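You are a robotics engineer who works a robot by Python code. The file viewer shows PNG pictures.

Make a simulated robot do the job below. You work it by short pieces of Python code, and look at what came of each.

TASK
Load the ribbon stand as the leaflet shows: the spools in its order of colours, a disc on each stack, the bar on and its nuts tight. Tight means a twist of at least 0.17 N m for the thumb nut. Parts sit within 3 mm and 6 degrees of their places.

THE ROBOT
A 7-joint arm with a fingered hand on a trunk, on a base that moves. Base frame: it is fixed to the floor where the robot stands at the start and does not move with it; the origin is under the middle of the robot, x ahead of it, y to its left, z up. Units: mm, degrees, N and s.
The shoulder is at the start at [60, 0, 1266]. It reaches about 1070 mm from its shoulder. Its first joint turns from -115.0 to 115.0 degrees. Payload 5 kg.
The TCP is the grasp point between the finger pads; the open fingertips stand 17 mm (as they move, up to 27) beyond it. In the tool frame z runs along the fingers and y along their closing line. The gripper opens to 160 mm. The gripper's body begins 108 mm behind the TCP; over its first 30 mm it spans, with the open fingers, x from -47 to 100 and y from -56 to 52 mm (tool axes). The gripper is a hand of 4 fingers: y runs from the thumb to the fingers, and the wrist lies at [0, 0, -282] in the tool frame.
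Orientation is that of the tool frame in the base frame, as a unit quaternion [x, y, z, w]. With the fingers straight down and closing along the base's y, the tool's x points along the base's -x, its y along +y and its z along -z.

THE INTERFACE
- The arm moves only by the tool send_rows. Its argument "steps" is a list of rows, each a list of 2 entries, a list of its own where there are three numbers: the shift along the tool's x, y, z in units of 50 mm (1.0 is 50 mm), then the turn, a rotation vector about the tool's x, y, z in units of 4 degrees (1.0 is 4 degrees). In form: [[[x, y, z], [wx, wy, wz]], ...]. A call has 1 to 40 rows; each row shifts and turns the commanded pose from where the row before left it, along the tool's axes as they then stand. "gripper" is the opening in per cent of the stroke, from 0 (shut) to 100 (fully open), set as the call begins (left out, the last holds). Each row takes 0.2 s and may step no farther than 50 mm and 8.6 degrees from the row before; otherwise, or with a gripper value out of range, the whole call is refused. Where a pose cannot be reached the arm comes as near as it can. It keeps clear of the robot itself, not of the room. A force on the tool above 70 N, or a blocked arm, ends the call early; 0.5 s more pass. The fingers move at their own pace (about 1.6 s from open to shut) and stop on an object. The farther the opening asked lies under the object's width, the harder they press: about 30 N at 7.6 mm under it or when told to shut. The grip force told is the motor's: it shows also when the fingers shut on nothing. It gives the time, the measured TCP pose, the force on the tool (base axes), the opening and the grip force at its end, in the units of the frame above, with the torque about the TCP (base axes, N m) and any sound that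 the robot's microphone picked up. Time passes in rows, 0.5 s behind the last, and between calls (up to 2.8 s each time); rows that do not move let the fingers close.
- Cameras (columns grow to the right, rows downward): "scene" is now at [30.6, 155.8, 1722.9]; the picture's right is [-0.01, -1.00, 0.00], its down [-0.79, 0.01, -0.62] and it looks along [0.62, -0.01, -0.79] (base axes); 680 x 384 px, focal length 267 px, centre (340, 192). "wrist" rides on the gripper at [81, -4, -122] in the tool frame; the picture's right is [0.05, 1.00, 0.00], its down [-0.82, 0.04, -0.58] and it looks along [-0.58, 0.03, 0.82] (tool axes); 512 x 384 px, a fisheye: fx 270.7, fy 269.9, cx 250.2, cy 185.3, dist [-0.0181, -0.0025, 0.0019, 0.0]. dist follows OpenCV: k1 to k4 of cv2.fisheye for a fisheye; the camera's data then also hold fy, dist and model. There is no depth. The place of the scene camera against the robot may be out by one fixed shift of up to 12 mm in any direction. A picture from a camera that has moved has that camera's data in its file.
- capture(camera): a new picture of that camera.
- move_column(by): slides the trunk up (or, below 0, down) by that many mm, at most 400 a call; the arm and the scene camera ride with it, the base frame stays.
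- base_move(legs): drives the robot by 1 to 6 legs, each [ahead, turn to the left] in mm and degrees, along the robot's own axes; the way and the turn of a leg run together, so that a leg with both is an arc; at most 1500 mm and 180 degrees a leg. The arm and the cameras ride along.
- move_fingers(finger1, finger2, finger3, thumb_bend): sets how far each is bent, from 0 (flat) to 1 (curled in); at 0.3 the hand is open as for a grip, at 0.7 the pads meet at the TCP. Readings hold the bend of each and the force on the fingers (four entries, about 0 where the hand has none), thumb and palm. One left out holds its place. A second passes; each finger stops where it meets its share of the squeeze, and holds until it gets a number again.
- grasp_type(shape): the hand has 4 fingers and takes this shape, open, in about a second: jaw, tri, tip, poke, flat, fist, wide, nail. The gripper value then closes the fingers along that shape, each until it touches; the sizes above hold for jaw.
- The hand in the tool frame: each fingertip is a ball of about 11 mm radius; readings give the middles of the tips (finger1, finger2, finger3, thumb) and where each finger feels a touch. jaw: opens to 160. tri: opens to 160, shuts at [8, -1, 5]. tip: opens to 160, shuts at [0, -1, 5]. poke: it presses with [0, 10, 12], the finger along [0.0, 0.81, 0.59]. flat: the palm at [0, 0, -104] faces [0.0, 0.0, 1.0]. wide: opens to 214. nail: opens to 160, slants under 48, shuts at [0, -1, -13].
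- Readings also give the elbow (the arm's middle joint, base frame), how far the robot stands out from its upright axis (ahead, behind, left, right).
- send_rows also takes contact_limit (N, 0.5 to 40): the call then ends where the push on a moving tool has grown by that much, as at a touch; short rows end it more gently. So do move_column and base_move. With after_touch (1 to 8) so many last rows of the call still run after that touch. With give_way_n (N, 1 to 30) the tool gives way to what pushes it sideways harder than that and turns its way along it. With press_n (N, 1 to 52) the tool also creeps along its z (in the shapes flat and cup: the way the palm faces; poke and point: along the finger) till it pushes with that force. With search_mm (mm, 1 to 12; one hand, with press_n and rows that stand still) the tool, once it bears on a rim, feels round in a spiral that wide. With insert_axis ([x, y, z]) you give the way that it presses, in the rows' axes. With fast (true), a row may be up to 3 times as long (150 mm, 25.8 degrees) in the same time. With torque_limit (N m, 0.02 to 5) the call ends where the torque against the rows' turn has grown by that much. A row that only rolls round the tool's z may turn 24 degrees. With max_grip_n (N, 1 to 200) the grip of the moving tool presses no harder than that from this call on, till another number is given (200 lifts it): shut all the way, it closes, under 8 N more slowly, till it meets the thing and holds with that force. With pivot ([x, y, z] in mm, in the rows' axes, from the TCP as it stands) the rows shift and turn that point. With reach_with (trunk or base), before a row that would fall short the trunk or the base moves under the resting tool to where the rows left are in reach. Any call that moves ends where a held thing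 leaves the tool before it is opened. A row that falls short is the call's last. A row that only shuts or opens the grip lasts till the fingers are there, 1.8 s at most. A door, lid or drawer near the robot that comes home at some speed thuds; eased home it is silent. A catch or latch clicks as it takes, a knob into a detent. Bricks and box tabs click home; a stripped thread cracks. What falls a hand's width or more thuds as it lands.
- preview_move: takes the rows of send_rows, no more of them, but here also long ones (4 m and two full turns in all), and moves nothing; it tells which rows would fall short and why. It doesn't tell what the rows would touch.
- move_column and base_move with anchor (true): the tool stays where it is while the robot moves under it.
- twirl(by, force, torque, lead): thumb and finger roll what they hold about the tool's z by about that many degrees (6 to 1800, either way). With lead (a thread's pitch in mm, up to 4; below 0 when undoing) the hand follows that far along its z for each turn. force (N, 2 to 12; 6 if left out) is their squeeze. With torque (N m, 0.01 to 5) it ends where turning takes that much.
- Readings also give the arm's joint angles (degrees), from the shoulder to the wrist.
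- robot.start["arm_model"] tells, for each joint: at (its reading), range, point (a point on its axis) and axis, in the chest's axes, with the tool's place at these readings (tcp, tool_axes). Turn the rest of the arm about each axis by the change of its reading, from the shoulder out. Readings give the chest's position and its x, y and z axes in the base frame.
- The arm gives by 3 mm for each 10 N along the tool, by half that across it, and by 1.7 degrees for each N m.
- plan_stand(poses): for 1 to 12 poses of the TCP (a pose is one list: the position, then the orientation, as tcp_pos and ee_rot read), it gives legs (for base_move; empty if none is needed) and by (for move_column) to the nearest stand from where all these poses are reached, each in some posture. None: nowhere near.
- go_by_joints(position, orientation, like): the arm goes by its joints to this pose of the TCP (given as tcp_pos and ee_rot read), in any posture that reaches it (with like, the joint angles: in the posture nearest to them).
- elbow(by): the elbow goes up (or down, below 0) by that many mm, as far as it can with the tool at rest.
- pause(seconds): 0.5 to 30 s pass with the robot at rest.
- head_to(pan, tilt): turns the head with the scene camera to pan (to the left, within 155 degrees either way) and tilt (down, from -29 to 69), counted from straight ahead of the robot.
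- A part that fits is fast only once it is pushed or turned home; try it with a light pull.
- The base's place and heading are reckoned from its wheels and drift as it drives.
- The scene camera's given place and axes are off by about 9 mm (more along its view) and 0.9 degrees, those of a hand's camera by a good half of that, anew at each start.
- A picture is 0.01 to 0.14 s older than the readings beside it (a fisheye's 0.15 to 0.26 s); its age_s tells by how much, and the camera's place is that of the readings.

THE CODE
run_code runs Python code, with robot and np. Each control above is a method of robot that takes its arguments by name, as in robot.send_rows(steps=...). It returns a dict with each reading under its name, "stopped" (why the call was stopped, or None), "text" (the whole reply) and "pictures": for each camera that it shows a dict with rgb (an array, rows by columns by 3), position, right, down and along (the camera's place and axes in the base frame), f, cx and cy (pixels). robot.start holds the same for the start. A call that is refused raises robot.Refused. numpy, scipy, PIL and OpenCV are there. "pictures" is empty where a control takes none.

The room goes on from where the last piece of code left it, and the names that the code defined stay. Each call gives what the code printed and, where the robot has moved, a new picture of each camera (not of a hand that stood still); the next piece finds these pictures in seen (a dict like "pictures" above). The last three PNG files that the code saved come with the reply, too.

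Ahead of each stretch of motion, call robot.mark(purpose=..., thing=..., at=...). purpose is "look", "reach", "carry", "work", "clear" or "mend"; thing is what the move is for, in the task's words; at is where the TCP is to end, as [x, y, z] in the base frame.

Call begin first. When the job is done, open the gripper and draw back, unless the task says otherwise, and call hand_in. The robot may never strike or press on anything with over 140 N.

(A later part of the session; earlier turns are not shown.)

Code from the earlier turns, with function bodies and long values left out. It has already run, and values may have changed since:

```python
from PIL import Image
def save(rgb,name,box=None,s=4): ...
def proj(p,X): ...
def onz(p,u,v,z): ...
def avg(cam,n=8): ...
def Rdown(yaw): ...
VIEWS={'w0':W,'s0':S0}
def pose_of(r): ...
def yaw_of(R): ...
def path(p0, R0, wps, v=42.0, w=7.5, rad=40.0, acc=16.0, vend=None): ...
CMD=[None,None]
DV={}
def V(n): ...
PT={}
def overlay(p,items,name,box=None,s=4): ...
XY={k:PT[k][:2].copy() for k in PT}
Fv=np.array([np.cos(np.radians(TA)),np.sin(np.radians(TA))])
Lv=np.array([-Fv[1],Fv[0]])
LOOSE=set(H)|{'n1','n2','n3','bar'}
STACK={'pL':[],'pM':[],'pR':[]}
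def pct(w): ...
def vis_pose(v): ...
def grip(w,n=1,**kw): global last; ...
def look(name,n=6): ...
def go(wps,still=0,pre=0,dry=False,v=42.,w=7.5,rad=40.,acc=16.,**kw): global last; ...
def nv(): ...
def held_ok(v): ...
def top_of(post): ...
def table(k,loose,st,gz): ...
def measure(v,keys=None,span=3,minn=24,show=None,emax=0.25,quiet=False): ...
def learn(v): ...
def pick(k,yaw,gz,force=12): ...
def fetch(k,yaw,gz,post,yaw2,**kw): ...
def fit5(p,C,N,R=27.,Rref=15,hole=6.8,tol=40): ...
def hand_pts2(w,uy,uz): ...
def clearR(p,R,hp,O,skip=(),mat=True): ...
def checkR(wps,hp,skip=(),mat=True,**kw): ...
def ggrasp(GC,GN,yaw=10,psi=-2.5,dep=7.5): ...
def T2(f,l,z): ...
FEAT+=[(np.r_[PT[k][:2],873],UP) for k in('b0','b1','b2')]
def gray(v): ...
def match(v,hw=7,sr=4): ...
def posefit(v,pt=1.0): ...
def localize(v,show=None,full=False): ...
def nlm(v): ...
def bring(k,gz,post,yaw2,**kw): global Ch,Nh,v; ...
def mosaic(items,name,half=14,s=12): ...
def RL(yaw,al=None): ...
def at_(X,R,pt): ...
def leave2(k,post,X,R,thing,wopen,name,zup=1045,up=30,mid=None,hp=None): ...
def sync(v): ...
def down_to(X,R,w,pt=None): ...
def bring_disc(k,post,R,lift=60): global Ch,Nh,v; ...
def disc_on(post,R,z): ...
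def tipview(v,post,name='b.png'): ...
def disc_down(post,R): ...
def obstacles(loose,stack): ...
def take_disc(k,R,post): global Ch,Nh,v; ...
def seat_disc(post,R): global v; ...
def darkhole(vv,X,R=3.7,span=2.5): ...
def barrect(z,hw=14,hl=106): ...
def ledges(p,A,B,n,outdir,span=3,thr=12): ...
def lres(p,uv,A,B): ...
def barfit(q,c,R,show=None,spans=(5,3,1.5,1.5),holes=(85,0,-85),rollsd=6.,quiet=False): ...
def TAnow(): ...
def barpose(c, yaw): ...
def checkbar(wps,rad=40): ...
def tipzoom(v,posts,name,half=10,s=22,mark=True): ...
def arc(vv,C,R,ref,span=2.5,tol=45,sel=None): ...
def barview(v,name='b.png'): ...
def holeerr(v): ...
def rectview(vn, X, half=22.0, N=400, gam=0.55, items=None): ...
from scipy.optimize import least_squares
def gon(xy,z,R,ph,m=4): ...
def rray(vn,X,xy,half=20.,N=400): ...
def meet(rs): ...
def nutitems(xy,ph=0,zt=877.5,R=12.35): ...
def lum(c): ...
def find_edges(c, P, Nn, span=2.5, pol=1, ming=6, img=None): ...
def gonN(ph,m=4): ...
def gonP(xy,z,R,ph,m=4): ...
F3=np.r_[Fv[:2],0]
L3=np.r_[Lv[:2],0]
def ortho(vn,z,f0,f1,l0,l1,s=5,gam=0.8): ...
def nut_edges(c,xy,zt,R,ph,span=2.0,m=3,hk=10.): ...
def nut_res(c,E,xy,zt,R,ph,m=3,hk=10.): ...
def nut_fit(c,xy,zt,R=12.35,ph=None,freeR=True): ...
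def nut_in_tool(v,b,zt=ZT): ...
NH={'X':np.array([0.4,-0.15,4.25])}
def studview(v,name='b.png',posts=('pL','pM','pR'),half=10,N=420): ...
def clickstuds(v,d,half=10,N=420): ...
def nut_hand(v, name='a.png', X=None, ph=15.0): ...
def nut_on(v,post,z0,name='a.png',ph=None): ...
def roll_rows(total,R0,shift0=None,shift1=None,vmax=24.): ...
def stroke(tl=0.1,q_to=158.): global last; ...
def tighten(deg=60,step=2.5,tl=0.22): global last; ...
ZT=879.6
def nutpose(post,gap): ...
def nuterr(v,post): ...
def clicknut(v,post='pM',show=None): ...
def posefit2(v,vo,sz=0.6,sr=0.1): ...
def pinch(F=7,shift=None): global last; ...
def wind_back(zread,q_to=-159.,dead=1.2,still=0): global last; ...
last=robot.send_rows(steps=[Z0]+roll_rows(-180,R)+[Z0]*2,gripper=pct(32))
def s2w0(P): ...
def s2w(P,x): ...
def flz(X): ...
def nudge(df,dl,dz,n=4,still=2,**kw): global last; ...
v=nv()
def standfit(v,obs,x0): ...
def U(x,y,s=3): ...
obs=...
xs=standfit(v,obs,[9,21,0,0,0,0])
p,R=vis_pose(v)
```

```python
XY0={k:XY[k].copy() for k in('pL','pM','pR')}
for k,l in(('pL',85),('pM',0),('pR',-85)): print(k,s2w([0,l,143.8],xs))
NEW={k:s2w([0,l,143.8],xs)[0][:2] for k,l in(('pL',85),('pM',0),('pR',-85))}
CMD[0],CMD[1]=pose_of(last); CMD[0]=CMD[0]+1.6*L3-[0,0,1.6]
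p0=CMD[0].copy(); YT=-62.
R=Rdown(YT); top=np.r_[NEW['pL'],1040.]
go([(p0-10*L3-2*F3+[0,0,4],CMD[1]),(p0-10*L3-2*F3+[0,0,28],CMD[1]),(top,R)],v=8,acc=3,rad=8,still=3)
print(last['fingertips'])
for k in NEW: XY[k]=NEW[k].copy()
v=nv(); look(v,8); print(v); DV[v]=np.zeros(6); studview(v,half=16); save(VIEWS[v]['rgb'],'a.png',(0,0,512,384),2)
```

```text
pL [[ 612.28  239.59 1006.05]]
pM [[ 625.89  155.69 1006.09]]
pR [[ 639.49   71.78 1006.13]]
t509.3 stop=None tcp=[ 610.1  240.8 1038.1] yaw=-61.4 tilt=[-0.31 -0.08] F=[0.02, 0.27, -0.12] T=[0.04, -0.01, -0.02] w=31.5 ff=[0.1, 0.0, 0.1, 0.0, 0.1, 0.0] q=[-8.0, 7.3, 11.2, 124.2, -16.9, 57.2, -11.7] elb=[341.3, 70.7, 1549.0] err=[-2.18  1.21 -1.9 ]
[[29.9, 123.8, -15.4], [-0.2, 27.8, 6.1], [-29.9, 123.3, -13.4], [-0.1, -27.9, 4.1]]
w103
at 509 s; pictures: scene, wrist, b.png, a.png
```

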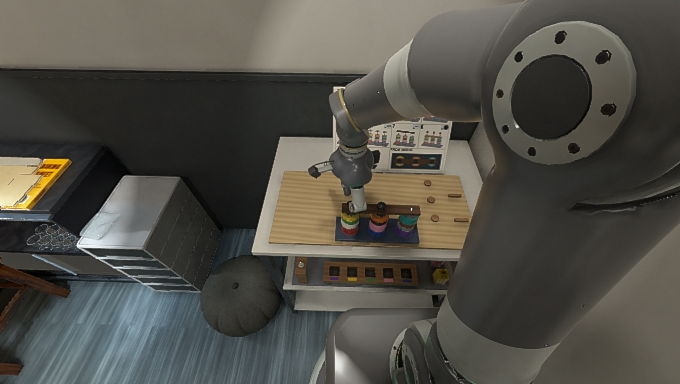

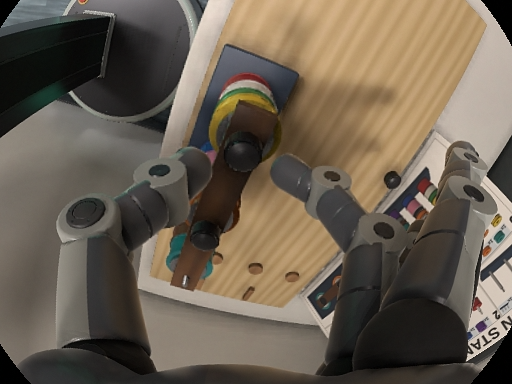

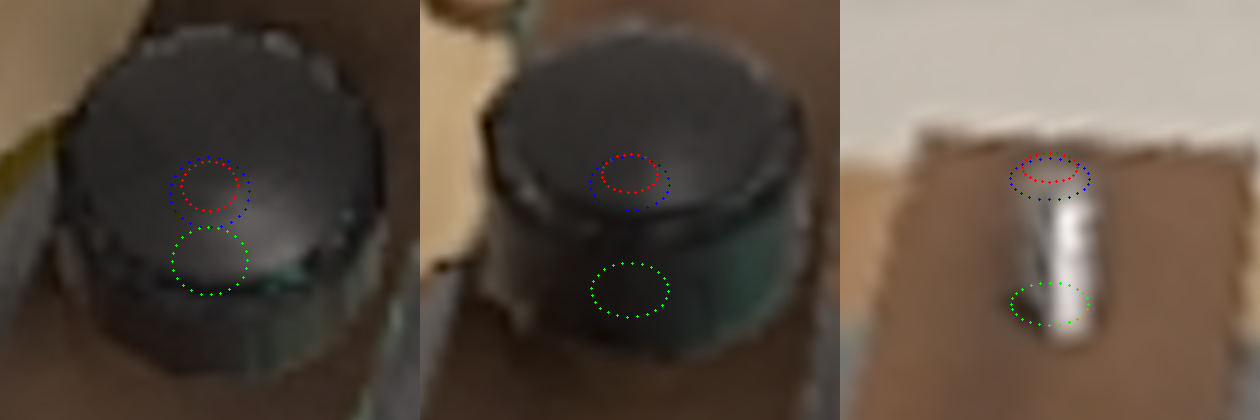

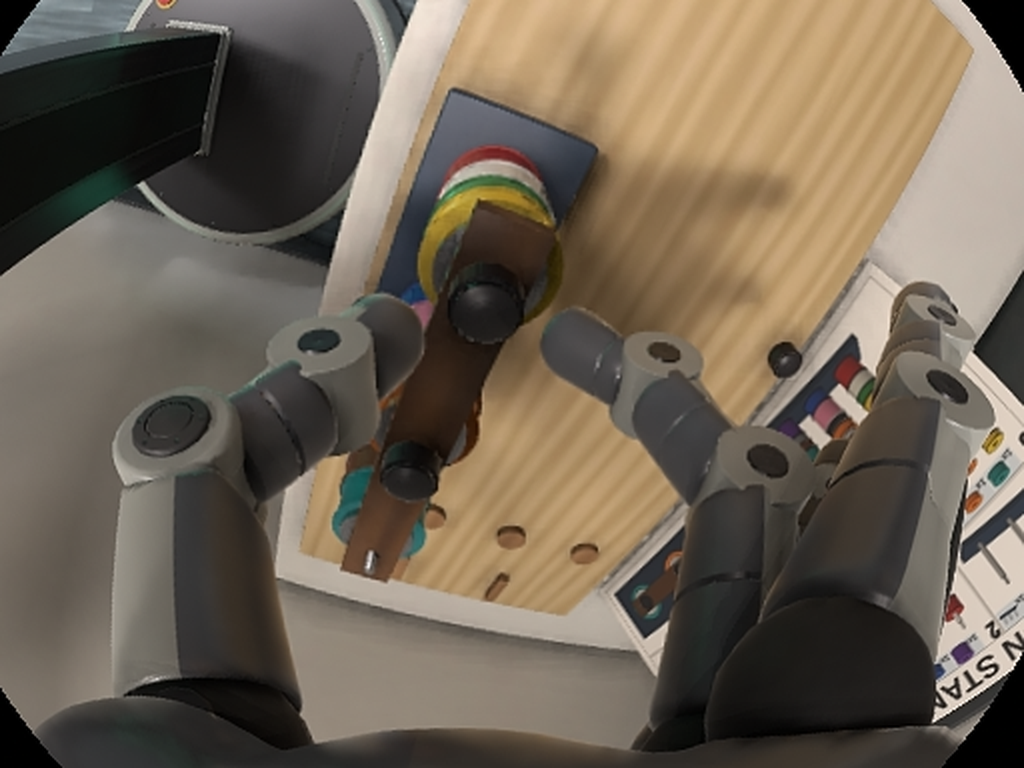

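```python
c=V(v)
for k in('pL','pM'):
    best=None
    for d in ([0,0],[1.2,0],[-1.2,0],[0,1.2],[0,-1.2]):
        e,x,E=nut_fit(c,XY[k]+d,1011.3,R=12.62,freeR=False)
        if len(E)>=10 and (best is None or e/len(E)<best[0]/len(best[2])): best=(e,x,E)
    e,x,E=best; print(k,np.round(x,2),'off',np.round(x[:2]-XY[k],2),e,len(E)); 
    if k=='pL': xL=x; Image.fromarray(rectview(v,np.r_[x[:2],1008.],half=18,N=600,gam=.45,items=nutitems(x[:2],x[2],1011.3,12.6))).save('b.png')
n3=onz(c,392.3,179.8,877); print('n3',n3,n3-PT['n3'],n3@F3,n3@L3)
for nm,u in(('mat far-left',(486.5,24.5)),('mat far-right',(283,306.5)),('mat near-right',(150.5,275.5))):
    X=onz(c,*u,863); print(nm,np.round([X@F3,X@L3],1))
c0=V('w70'); X=onz(c0,498,72,863); print('before: far-left',np.round([X@F3,X@L3],1))
c0=V('w75'); X=onz(c0,315,286,863); print('before: far-right ~',np.round([X@F3,X@L3],1)); X=onz(c0,167,257.5,863); print('before: near-right ~',np.round([X@F3,X@L3],1))
sc=avg('scene',6); save(sc['rgb'],'a.png',(240,70,500,270),4.5)
it=[(proj(c,FEAT[i][0]),(255,0,0)) for i in (range(len(FEAT)) if isinstance(FEAT,list) else FEAT)]
overlay(c,it,'c.png',(280,100,512,384),4)
```

```text
pL [611.22 240.1   10.8   12.62] off [-1.06  0.51] 0.08493532967205539 18
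pM [624.67 156.33   8.06  12.62] off [-1.22  0.65] 0.06789759099009396 16
n3 [840.8  254.33 877.  ] [ 0.48 21.47  1.11] 871.3900323416847 110.93250371464089
mat far-left [889.7 387.5]
mat far-right [ 888.6 -263.4]
mat near-right [ 594.1 -265.6]
before: far-left [881.  370.1]
before: far-right ~ [ 876.8 -283.1]
before: near-right ~ [ 590.2 -284.5]
at 509 s; pictures: b.png, a.png, c.png
```

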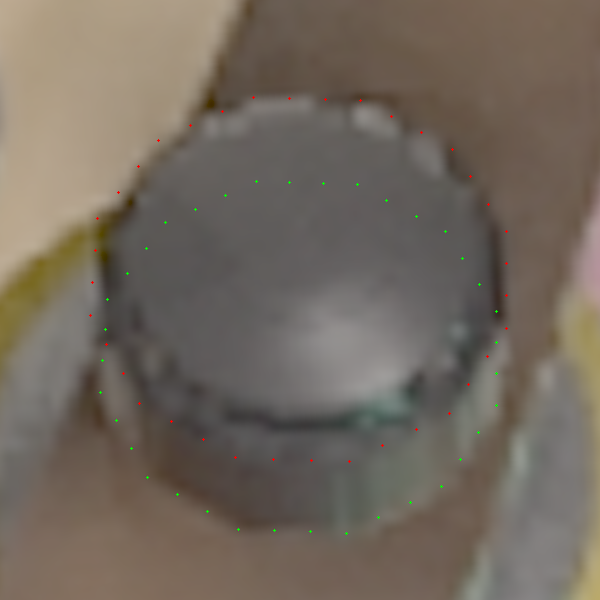

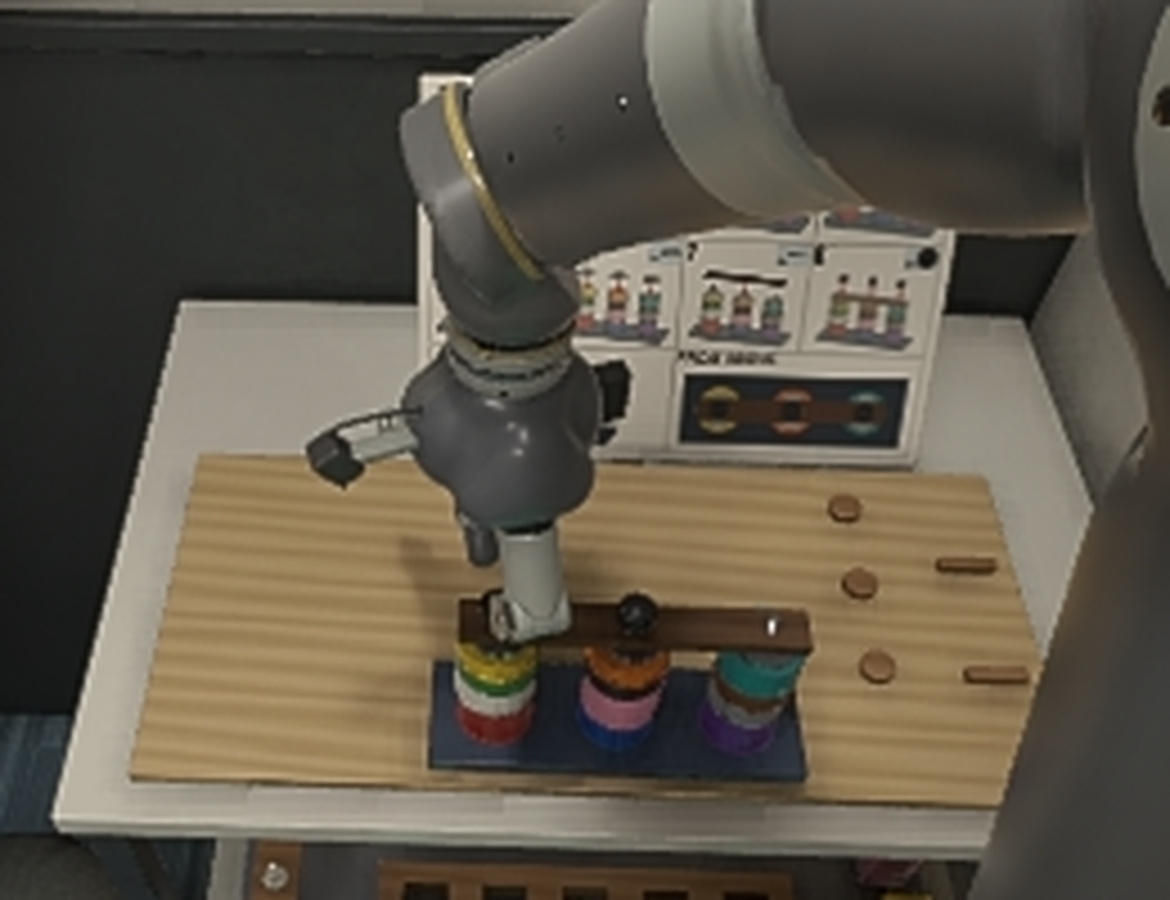

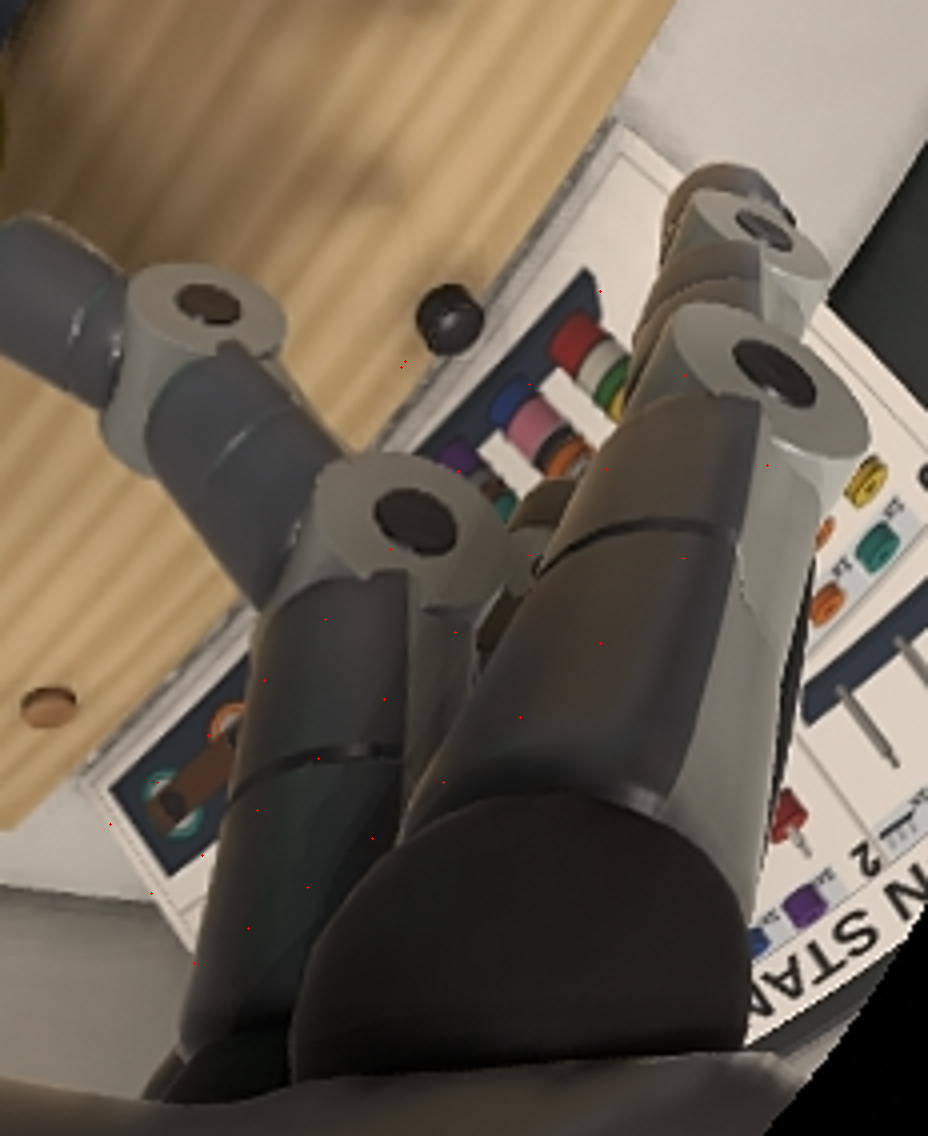

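```python
XY['pL']=xL[:2].copy(); XY['pM']=XY['pM']+[-1.15,0.6]; XY['pR']=XY['pR']+[-1.0,0.6]
sync(v)
YT=-66.; R=Rdown(YT); tg=at_(np.r_[XY['pL'],0],R,[0.5,-0.9,0]); tg[2]=1012.8
robot.mark(purpose='work',thing='thumb nut',at=[float(x) for x in tg])
go([(tg+[0,0,12],R),(tg,R)],v=5,acc=4,rad=4,still=2,contact_limit=3)
v=nv(); look(v,6); print(v); DV[v]=np.zeros(6); nut_hand(v,X=np.array([0.5,-0.9,1.3]))
```

```text
vis [ 610.43  242.37 1037.57] yaw -61.45 tilt [-0.29  0.03] vis-read [ 0.33  1.57 -0.53] vis-cmd [-1.85  2.78 -2.43]
t511.2 stop=None tcp=[ 611.3  239.7 1012.9] yaw=-65.9 tilt=[-0.41 -0.01] F=[-0.2, -0.06, -0.12] T=[0.01, -0.01, -0.01] w=31.5 ff=[0.0, 0.1, 0.1, 0.0, 0.0, 0.0] q=[-8.4, 9.8, 10.5, 125.5, -16.3, 52.9, -5.8] elb=[354.3, 77.1, 1547.5] err=[-0.94 -0.31  0.1 ]
w104
at 511 s; pictures: scene, wrist, a.png
```

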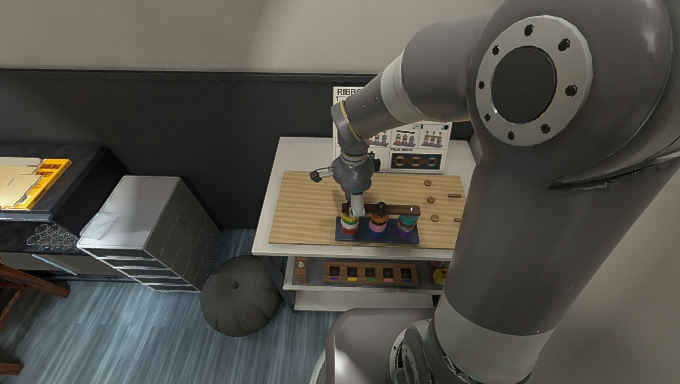

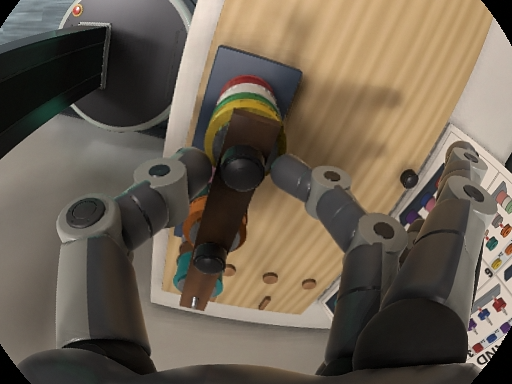

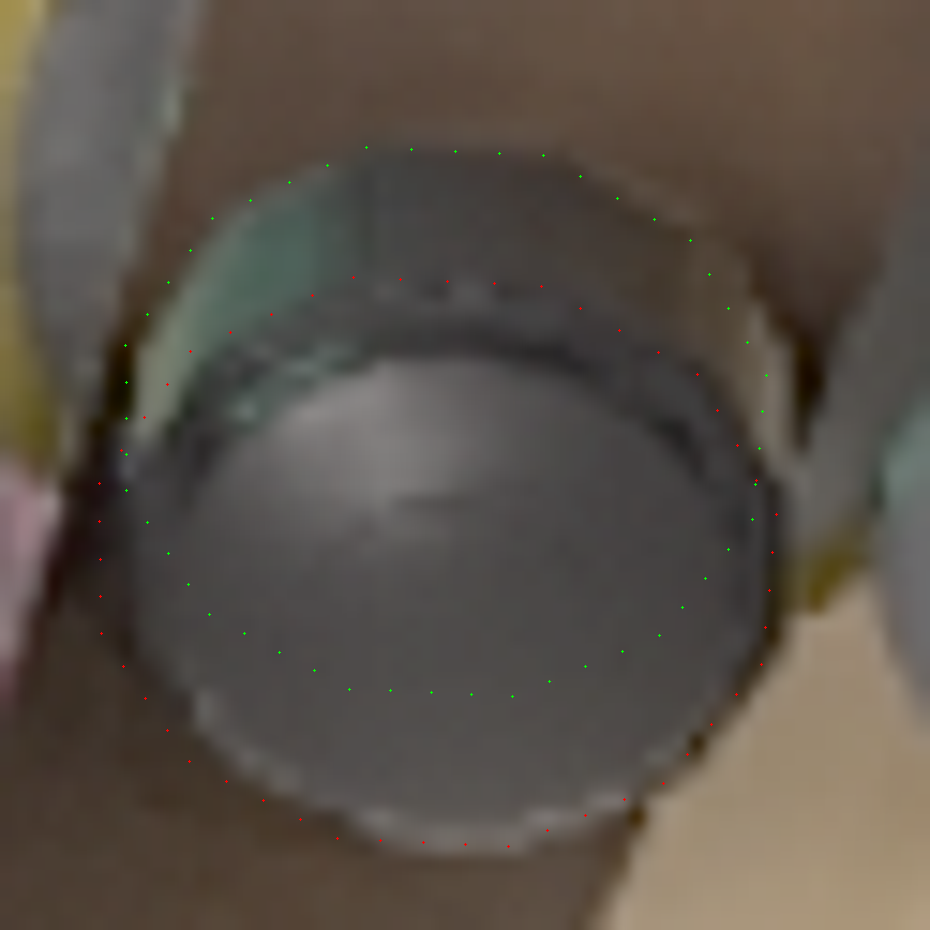

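```python
grip(0,3,max_grip_n=30); t=last.get('touch'); print(t)
ff=last['finger forces']
if min(ff[1],ff[4])>15 and t[1][2]<10 and t[3][2]<10:
    tighten(30,1.5,0.25)
    T=[]
    for i in range(2):
        last=robot.pause(seconds=0.5); T.append(last['wrist_torque'][2])
    print(T,last['finger forces'],last.get('touch'),last['mean force'])
v=nv(); look(v,6); print(v); DV[v]=np.zeros(6); nut_hand(v,X=np.array([0.5,-0.9,1.3]))
```

```text
t513.0 stop=None tcp=[ 611.   239.3 1012.8] yaw=-66.0 tilt=[-0.32 -0.07] F=[-0.06, -0.22, 0.19] T=[0.03, -0.09, -0.03] w=19.9 ff=[0.0, 26.7, 0.1, 0.0, 27.1, 0.1] q=[-8.4, 9.7, 10.5, 125.7, -16.2, 52.6, -5.6] elb=[354.3, 77.1, 1547.5]
[[29.5, 103.5, 1.1], [0.6, 19.9, 5.9], [-30.2, 106.9, -1.2], [0.0, -20.9, 2.3]] ['chest axes: [[0.9784, 0.2066, -0.0001], [-0.2066, 0.9784, -0.0001], [0.0001, 0.0001, 1.0]]', 'head pan, tilt: [-0.5, 51.9]']
[None, [0.2, 12.2, 5.8], None, [0.7, -11.7, 2.9]]
t515.3 stop=stopped in row 6: the torque grew by the amount asked; the c tcp=[ 610.9  239.8 1012.7] yaw=-72.8 tilt=[0.04 0.25] F=[-0.3, -1.4, 0.4] T=[0.04, -0.03, 0.21] w=19.5 ff=[0.0, 27.5, 0.0, 0.0, 29.0, 0.0] q=[-9.1, 9.5, 9.8, 126.0, -15.7, 51.9, 1.2] elb=[351.9, 75.2, 1547.4]
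turned 6.8 [None, [-0.2, 13.1, 6.1], None, [-0.9, -12.8, 3.5]] [[29.7, 105.4, 0.6], [0.6, 19.9, 5.9], [-29.9, 105.7, -0.7], [0.0, -20.9, 2.3]] stopped in row 6: the torque grew by the amount asked; the commanded pose is now the measured one
[0.22, 0.23] [0.0, 27.6, 0.0, 0.0, 28.5, 0.1] [None, [0.3, 12.7, 6.2], None, [-0.4, -11.4, 2.8]] [-1.16, -0.92, -0.2]
w105
at 516 s; pictures: scene, wrist, a.png
```

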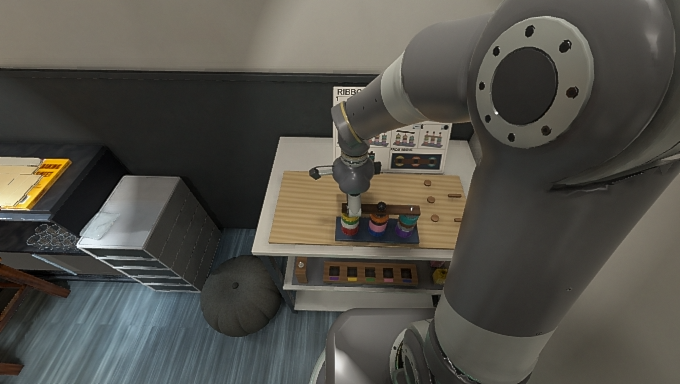

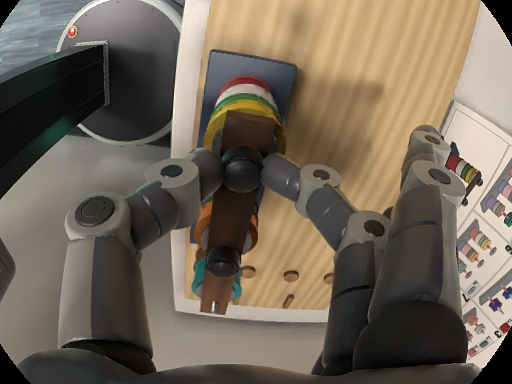

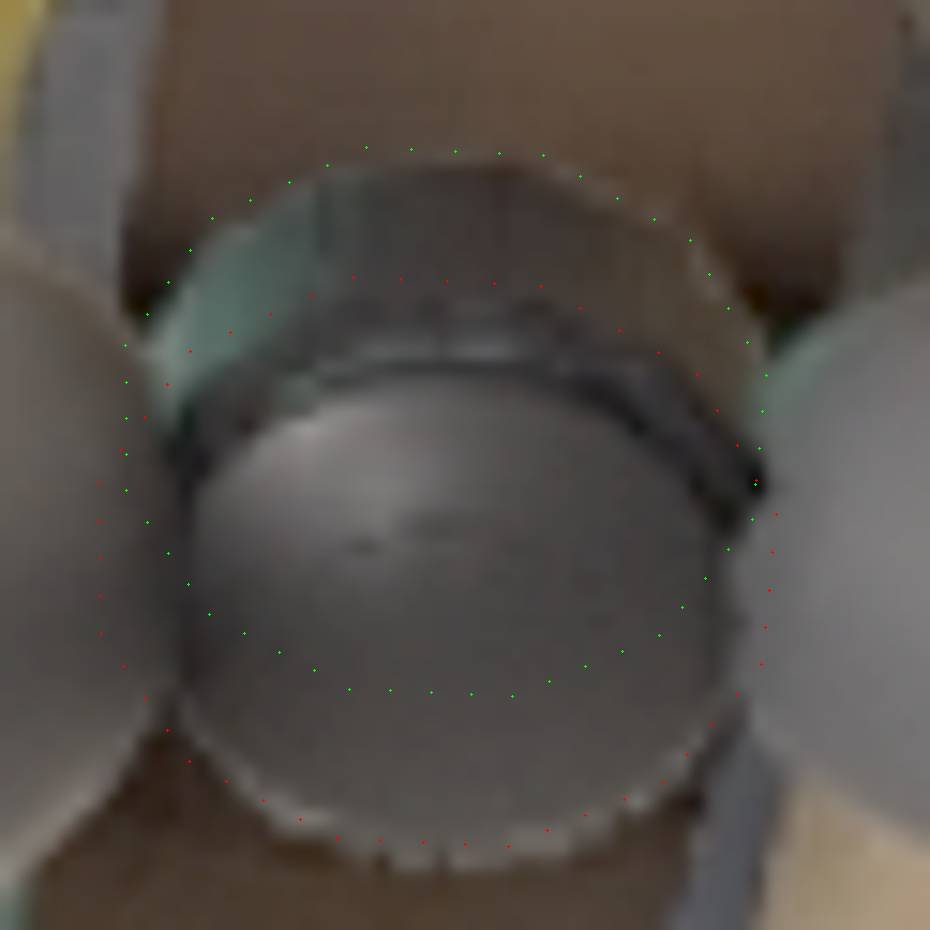

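```python
print(LOOSE,STACK)
c=V('w103'); 
for vn,u in(('w103',(392.3,179.8)),('w104',(409.3,178.6))):
    X=onz(V(vn),*u,876); print(vn,X,X@F3,X@L3)
```

```text
{'n1', 'n2', 'n3'} {'pL': ['red', 'white', 'green', 'yellow', 'd3'], 'pM': ['blue', 'pink', 'black', 'orange', 'd2'], 'pR': ['purple', 'grey', 'brown', 'teal', 'd1']}
w103 [841.75 254.12 876.  ] 872.2904761764886 110.56917081917771
w104 [842.62 254.14 876.  ] 873.1490271995965 110.44545388158876
at 516 s; pictures: none, as the robot has not moved
```

```python
PT['n3']=872.5*F3+110.3*L3+[0,0,ZT]
LOOSE={'n3'}
_ob=obstacles
def obstacles(loose,stack):
    O=_ob(loose,stack)
    for t in np.linspace(-.15,1.15,25): O.append(('bar',XY['pL']*(1-t)+XY['pR']*t,14,995.))
    for k in('pL','pM'): O.append((k+'nut',XY[k],13,1016.))
    return O
CMD[0],CMD[1]=pose_of(last); p0=CMD[0].copy()
Y3=24.7; R3=Rdown(Y3); pre=at_(PT['n3'],R3,[0,-0.6,0]); pre[2]=902.
wps_n3=[(np.r_[XY['pL']+110*Fv[:2]-10*Lv[:2],1048.],-25.),(pre-28*F3+[0,0,70],15.),(pre+[0,0,15],Y3),(pre,Y3)]
sv=CMD[0].copy(); CMD[0]=p0+[0,0,33]
checkR(wps_n3,hand_pts2(42,123,-14),skip=('n3',))
fin=pre.copy(); fin[2]=882.4
print(clearR(fin,R3,hand_pts2(42,123,-14),obstacles(LOOSE,STACK),('n3',),False))
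for p,R in path(CMD[0],CMD[1],wps_n3,w=8.2): print(np.round([p@F3,p@L3,p[2]],0),'%.0f'%yaw_of(R),clearR(p,R,hand_pts2(42,123,-14),obstacles(LOOSE,STACK),('n3',),False))
CMD[0]=sv
go([(p0+[0,0,33],CMD[1])]+wps_n3,dry=True,w=8.2)
```

```text
path clearance ((15.3, 'pLnut'), array([ 632.84,  241.45, 1046.16]))
(17.7, 'leaf')
[ 647.  134. 1046.] -71 (19.5, 'pLnut')
[ 659.  133. 1046.] -66 (15.8, 'pLnut')
[ 677.  132. 1046.] -58 (15.6, 'pLnut')
[ 695.  130. 1047.] -50 (21.7, 'pLnut')
[ 713.  129. 1047.] -42 (36.1, 'pLnut')
[ 731.  127. 1048.] -35 (54.4, 'pLnut')
[ 749.  125. 1046.] -27 (73.7, 'pLnut')
[ 767.  123. 1036.] -19 (86.4, 'pMnut')
[ 785.  120. 1021.] -11 (99.0, 'pL')
[ 803.  117. 1007.] -3 (99.0, 'pL')
[821. 115. 992.] 5 (99.0, 'pL')
[838. 112. 976.] 12 (95.9, 'leaf')
[856. 111. 949.] 19 (65.2, 'leaf')
[868. 111. 925.] 23 (40.7, 'leaf')
[872. 111. 908.] 25 (29.3, 'leaf')
[872. 111. 902.] 25 (26.5, 'leaf')
17 every row is in reach
fingertips at the last pose, as now bent (base frame): [[772.0, 337.0, 902.0], [834.0, 272.0, 896.0], [826.0, 363.0, 902.0], [851.0, 235.0, 899.0]]
at 516 s; pictures: scene, wrist
```

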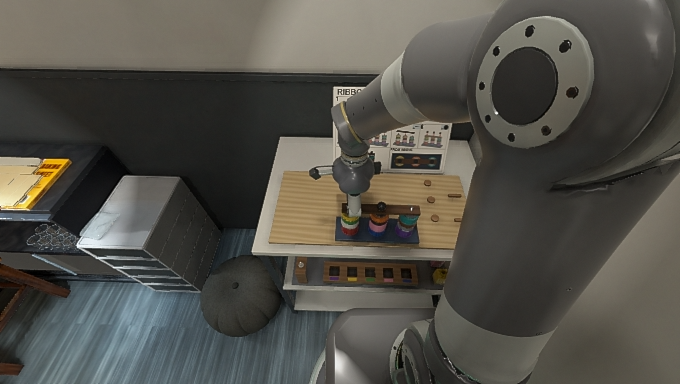

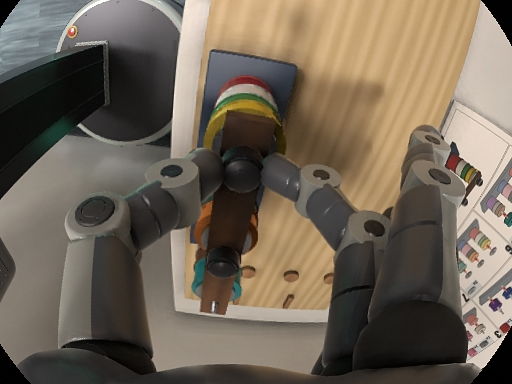

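```python
robot.mark(purpose='clear',thing='thumb nut',at=[float(x) for x in p0+[0,0,36]])
go([(p0+[0,0,36],CMD[1])],pre=1,gripper=pct(42),acc=14)
robot.mark(purpose='reach',thing='thumb nut',at=[float(pre[0]),float(pre[1]),882.4])
go(wps_n3,still=3,w=8.2)
v=nv(); look(v,8); print(v); DV[v]=np.zeros(6)
def nut_find(v,b):
    c=V(v); best=None
    for d in ([0,0],[2,0],[-2,0],[0,2],[0,-2]):
        e,x,E=nut_fit(c,PT[b][:2]+d,ZT,R=12.6,freeR=False)
        if len(E)>=14 and (best is None or e/len(E)<best[0]/len(best[2])): best=(e,x,E)
    PT[b][:2]=best[1][:2]
nut_find(v,'n3'); X,x=nut_in_tool(v,'n3',ZT)
Image.fromarray(rectview(v,np.r_[x[:2],875.],half=18,N=600,gam=.5,items=nutitems(x[:2],x[2],ZT,12.6))).save('a.png')
```

```text
t518.5 stop=None tcp=[ 611.6  240.1 1050.5] yaw=-73.3 tilt=[-0.12  0.23] F=[0.1, 0.1, -0.3] T=[-0.01, -0.01, 0.03] w=41.6 ff=[0.0, 0.0, 0.0, 0.0, 0.0, 0.0] q=[-8.9, 6.1, 9.8, 123.8, -16.8, 58.6, -1.1] elb=[329.9, 67.2, 1549.2] err=[0.7 0.4 1.8]
t522.4 stop=None tcp=[840.9 253.5 900. ] yaw=24.5 tilt=[ 0.02 -0.11] F=[-0.05, 0.23, -0.52] T=[-0.02, -0.01, 0.01] w=41.6 ff=[0.1, 0.1, 0.0, 0.2, 0.0, 0.1] q=[3.9, 46.8, 18.5, 86.6, -33.3, 57.9, -97.3] elb=[563.7, 92.2, 1408.2] err=[-0.85 -0.93 -2.  ]
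w106
n3 f 875.07 l 108.07 ph 17.7 R 12.55 e 0.17 n 25 tool [-2.49 -3.1  20.43]
at 522 s; pictures: scene, wrist, a.png
```

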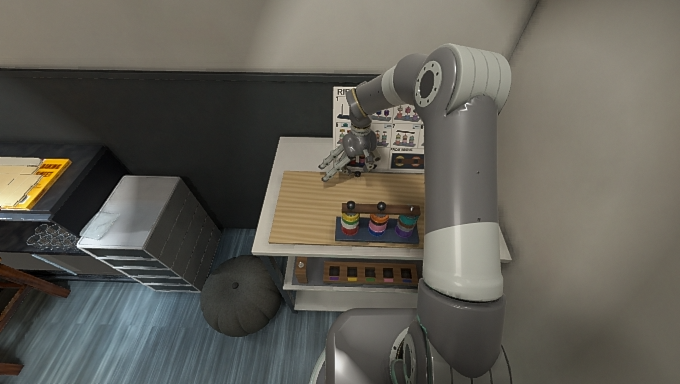

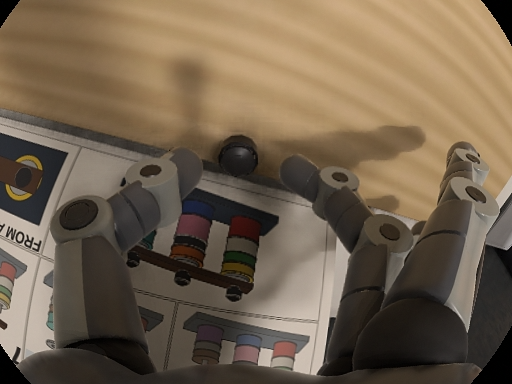

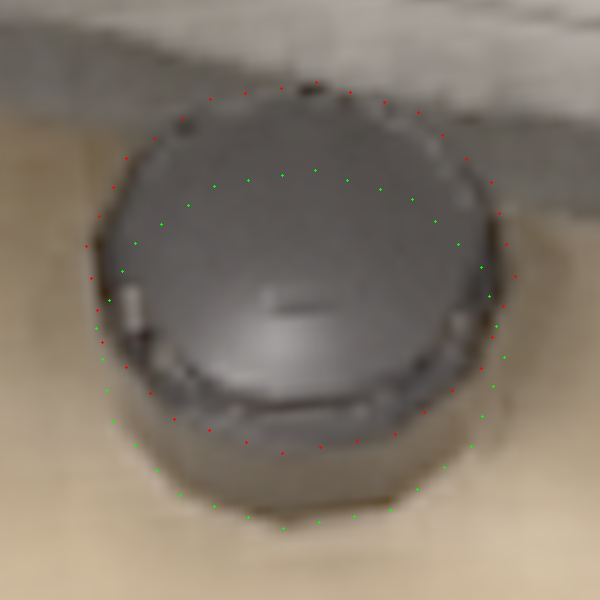

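```python
sync(v); Y3=31.
R=Rdown(Y3); tg=at_(np.r_[x[:2],ZT],R,[0.5,-0.6,0]); tg[2]=882.6
print(clearR(tg,R,hand_pts2(42,123,-14),obstacles(LOOSE,STACK),('n3',),False))
go([(tg+[0,0,8],R),(tg,R)],v=4,w=3,acc=3,rad=3,still=2,contact_limit=3)
v=nv(); look(v,6); print(v); DV[v]=np.zeros(6); X,x=nut_in_tool(v,'n3',ZT)
if abs(X[0]-0.5)<1.3 and abs(X[1]+0.6)<1.8:
    ok=pinch(9)
    v=nv(); look(v,6); print(v); DV[v]=np.zeros(6); X,x=nut_in_tool(v,'n3',ZT); NH['X']=X; nut_hand(v)
```

```text
vis [841.34 253.93 900.03] yaw 24.55 tilt [ 0.   -0.07] vis-read [0.44 0.43 0.03] vis-cmd [-0.4  -0.5  -1.97]
(12.0, 'leaf')
t524.2 stop=None tcp=[846.8 252.4 883. ] yaw=31.0 tilt=[-0.2  0.3] F=[0.49, -0.4, -0.17] T=[0.02, -0.01, -0.01] w=41.6 ff=[0.0, 0.0, 0.0, 0.0, 0.0, 0.1] q=[4.9, 49.1, 19.6, 85.5, -34.5, 56.9, -102.9] elb=[573.9, 84.5, 1394.9] err=[ 1.78 -0.49  0.4 ]
w107
n3 f 875.30 l 107.67 ph 18.5 R 12.54 e 0.11 n 26 tool [ 2.12 -0.35  3.6 ]
at 524 s; pictures: scene, wrist
```

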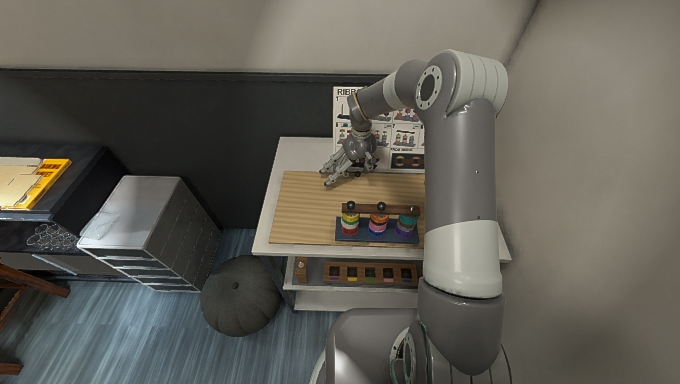

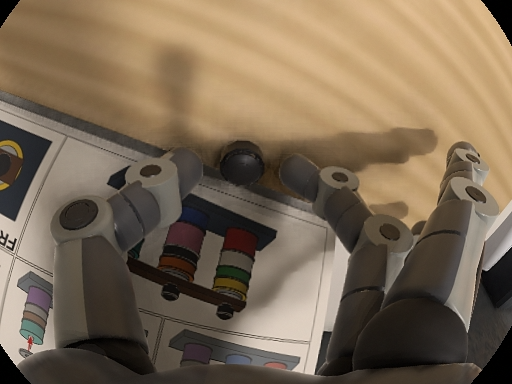

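```python
sync(v)
d=CMD[1].apply([X[0]-0.5,0.,0]); d[2]=0
go([(CMD[0]+d,CMD[1])])
ok=pinch(9); print(ok)
v=nv(); look(v,6); print(v); DV[v]=np.zeros(6); X,x=nut_in_tool(v,'n3',ZT); NH['X']=X; nut_hand(v)
```

```text
vis [846.85 253.13 883.21] yaw 30.81 tilt [-0.08  0.25] vis-read [0.05 0.73 0.21] vis-cmd [1.83 0.24 0.61]
t524.7 stop=None tcp=[845.3 252.8 884.2] yaw=30.9 tilt=[-0.09  0.33] F=[0.3, 0.6, 0.2] T=[-0.03, 0.01, 0.01] w=41.6 ff=[0.0, 0.0, 0.0, 0.0, 0.0, 0.0] q=[5.0, 48.7, 19.7, 86.0, -34.4, 56.7, -102.7] elb=[568.9, 85.4, 1398.4] err=[-0.15  0.51  0.99]
pinch [845.1, 252.3, 884.4] [0.0, 7.7, 0.1, 0.1, 7.8, 0.0] [None, [0.1, 11.1, 6.4], None, [-0.8, -14.5, 5.9]] [0.01, 0.66, 0.14, 0.64] [0.07, -0.16, 0.07] [-0.02, -0.02, 0.0]
True
w108
n3 f 875.12 l 107.40 ph 17.0 R 12.68 e 0.12 n 16 tool [-0.13 -0.5   4.68]
at 527 s; pictures: scene, wrist, a.png
```

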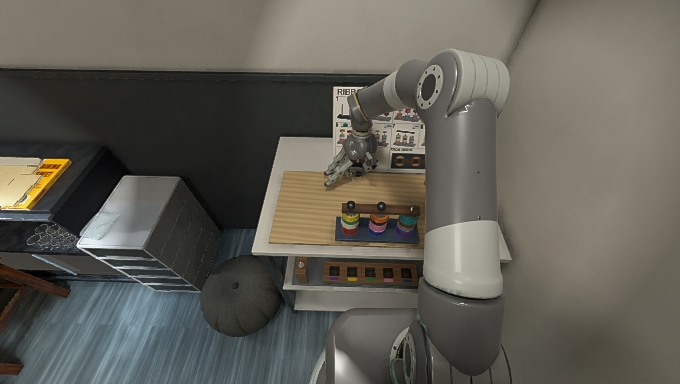

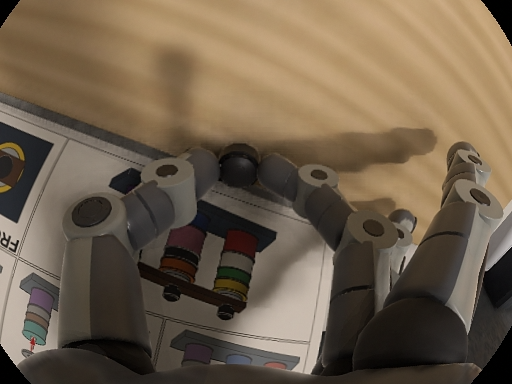

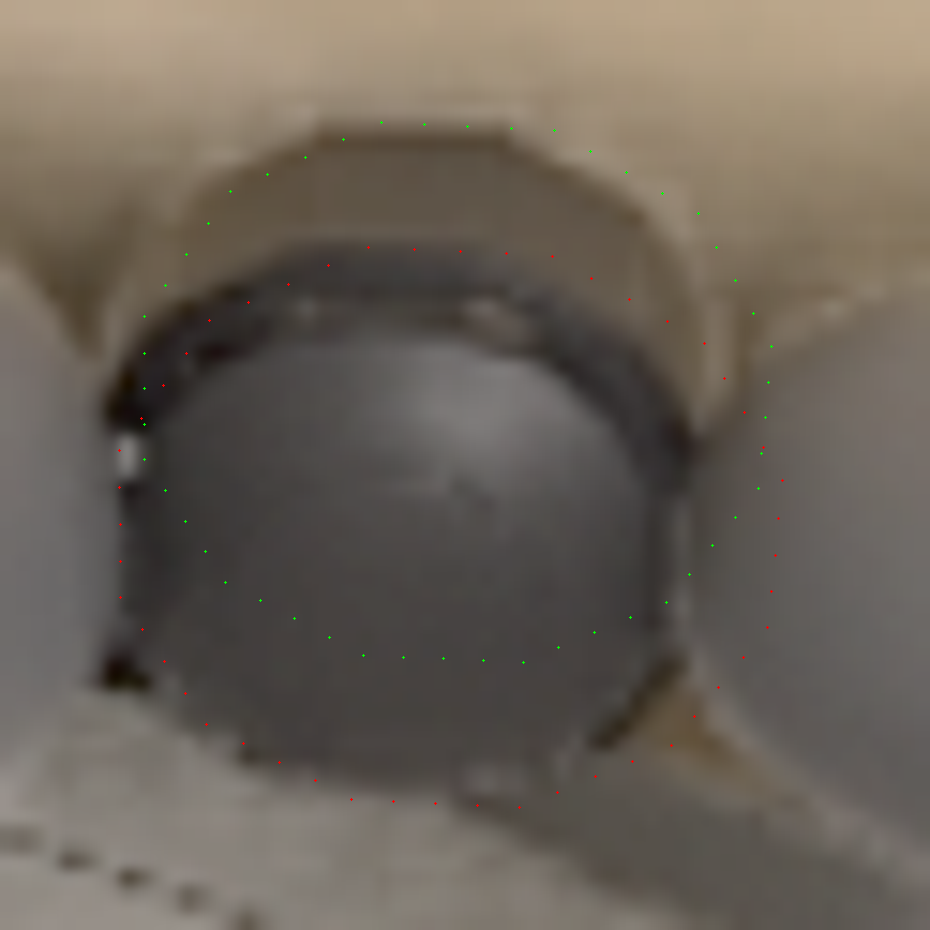

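```python
sync(v); NH['X']=np.array([0.2,-2.4,4.6]); YN=60.
tg,R=nutpose('pR',22)
robot.mark(purpose='carry',thing='thumb nut',at=[float(tg[0]),float(tg[1]),1020.])
p0=CMD[0].copy()
wps=[(p0+[0,0,45]-4*F3,Y3),(np.r_[XY['pR']+110*Fv[:2]+45*Lv[:2],1058.],48.),(np.r_[XY['pR']+14*Fv[:2]+4*Lv[:2],1058.],YN),(tg,R)]
checkR(wps,hand_pts2(24,112,-4),skip=('n3',),mat=False,rad=50)
go(wps,v=36,acc=10,rad=50,still=3)
print(last.get('touch'),last['fingertips'],last['bend'])
v=nv(); look(v,8); print(v); DV[v]=np.array([-1.2,0,0,0,0,0.])
nut_hand(v); studview(v,half=16); nuterr(v,'pR'); save(VIEWS[v]['rgb'],'c.png',(0,0,512,384),2)
```

```text
vis [844.72 251.81 884.28] yaw 30.81 tilt [-0.21  0.28] vis-read [-0.38 -0.49 -0.12] vis-cmd [-0.74 -0.49  1.08]
path clearance ((18.3, 'leaf'), array([844.35, 251.75, 888.41]))
t530.7 stop=None tcp=[ 635.    74.4 1050.6] yaw=60.2 tilt=[-0.04 -0.16] F=[0.17, -0.33, 0.05] T=[0.01, -0.04, -0.02] w=139.5 ff=[0.1, 7.6, 0.0, 0.0, 7.5, 0.0] q=[33.8, 2.1, 28.5, 128.5, -17.0, 58.0, -158.0] elb=[311.0, 33.5, 1558.2] err=[-1.51  0.64  0.63]
[None, [-0.2, 11.7, 6.0], None, [-1.4, -14.0, 6.5]] [[30.3, 125.8, -16.5], [-0.6, 19.0, 5.9], [-29.7, 107.7, -2.7], [0.0, -23.5, 3.8]] [0.01, 0.66, 0.14, 0.64]
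w109
nut foot - tip (f,l,z) [-2.56  0.58 21.98] tilt [-0.   -0.25]
at 531 s; pictures: scene, wrist, a.png, b.png, c.png
```

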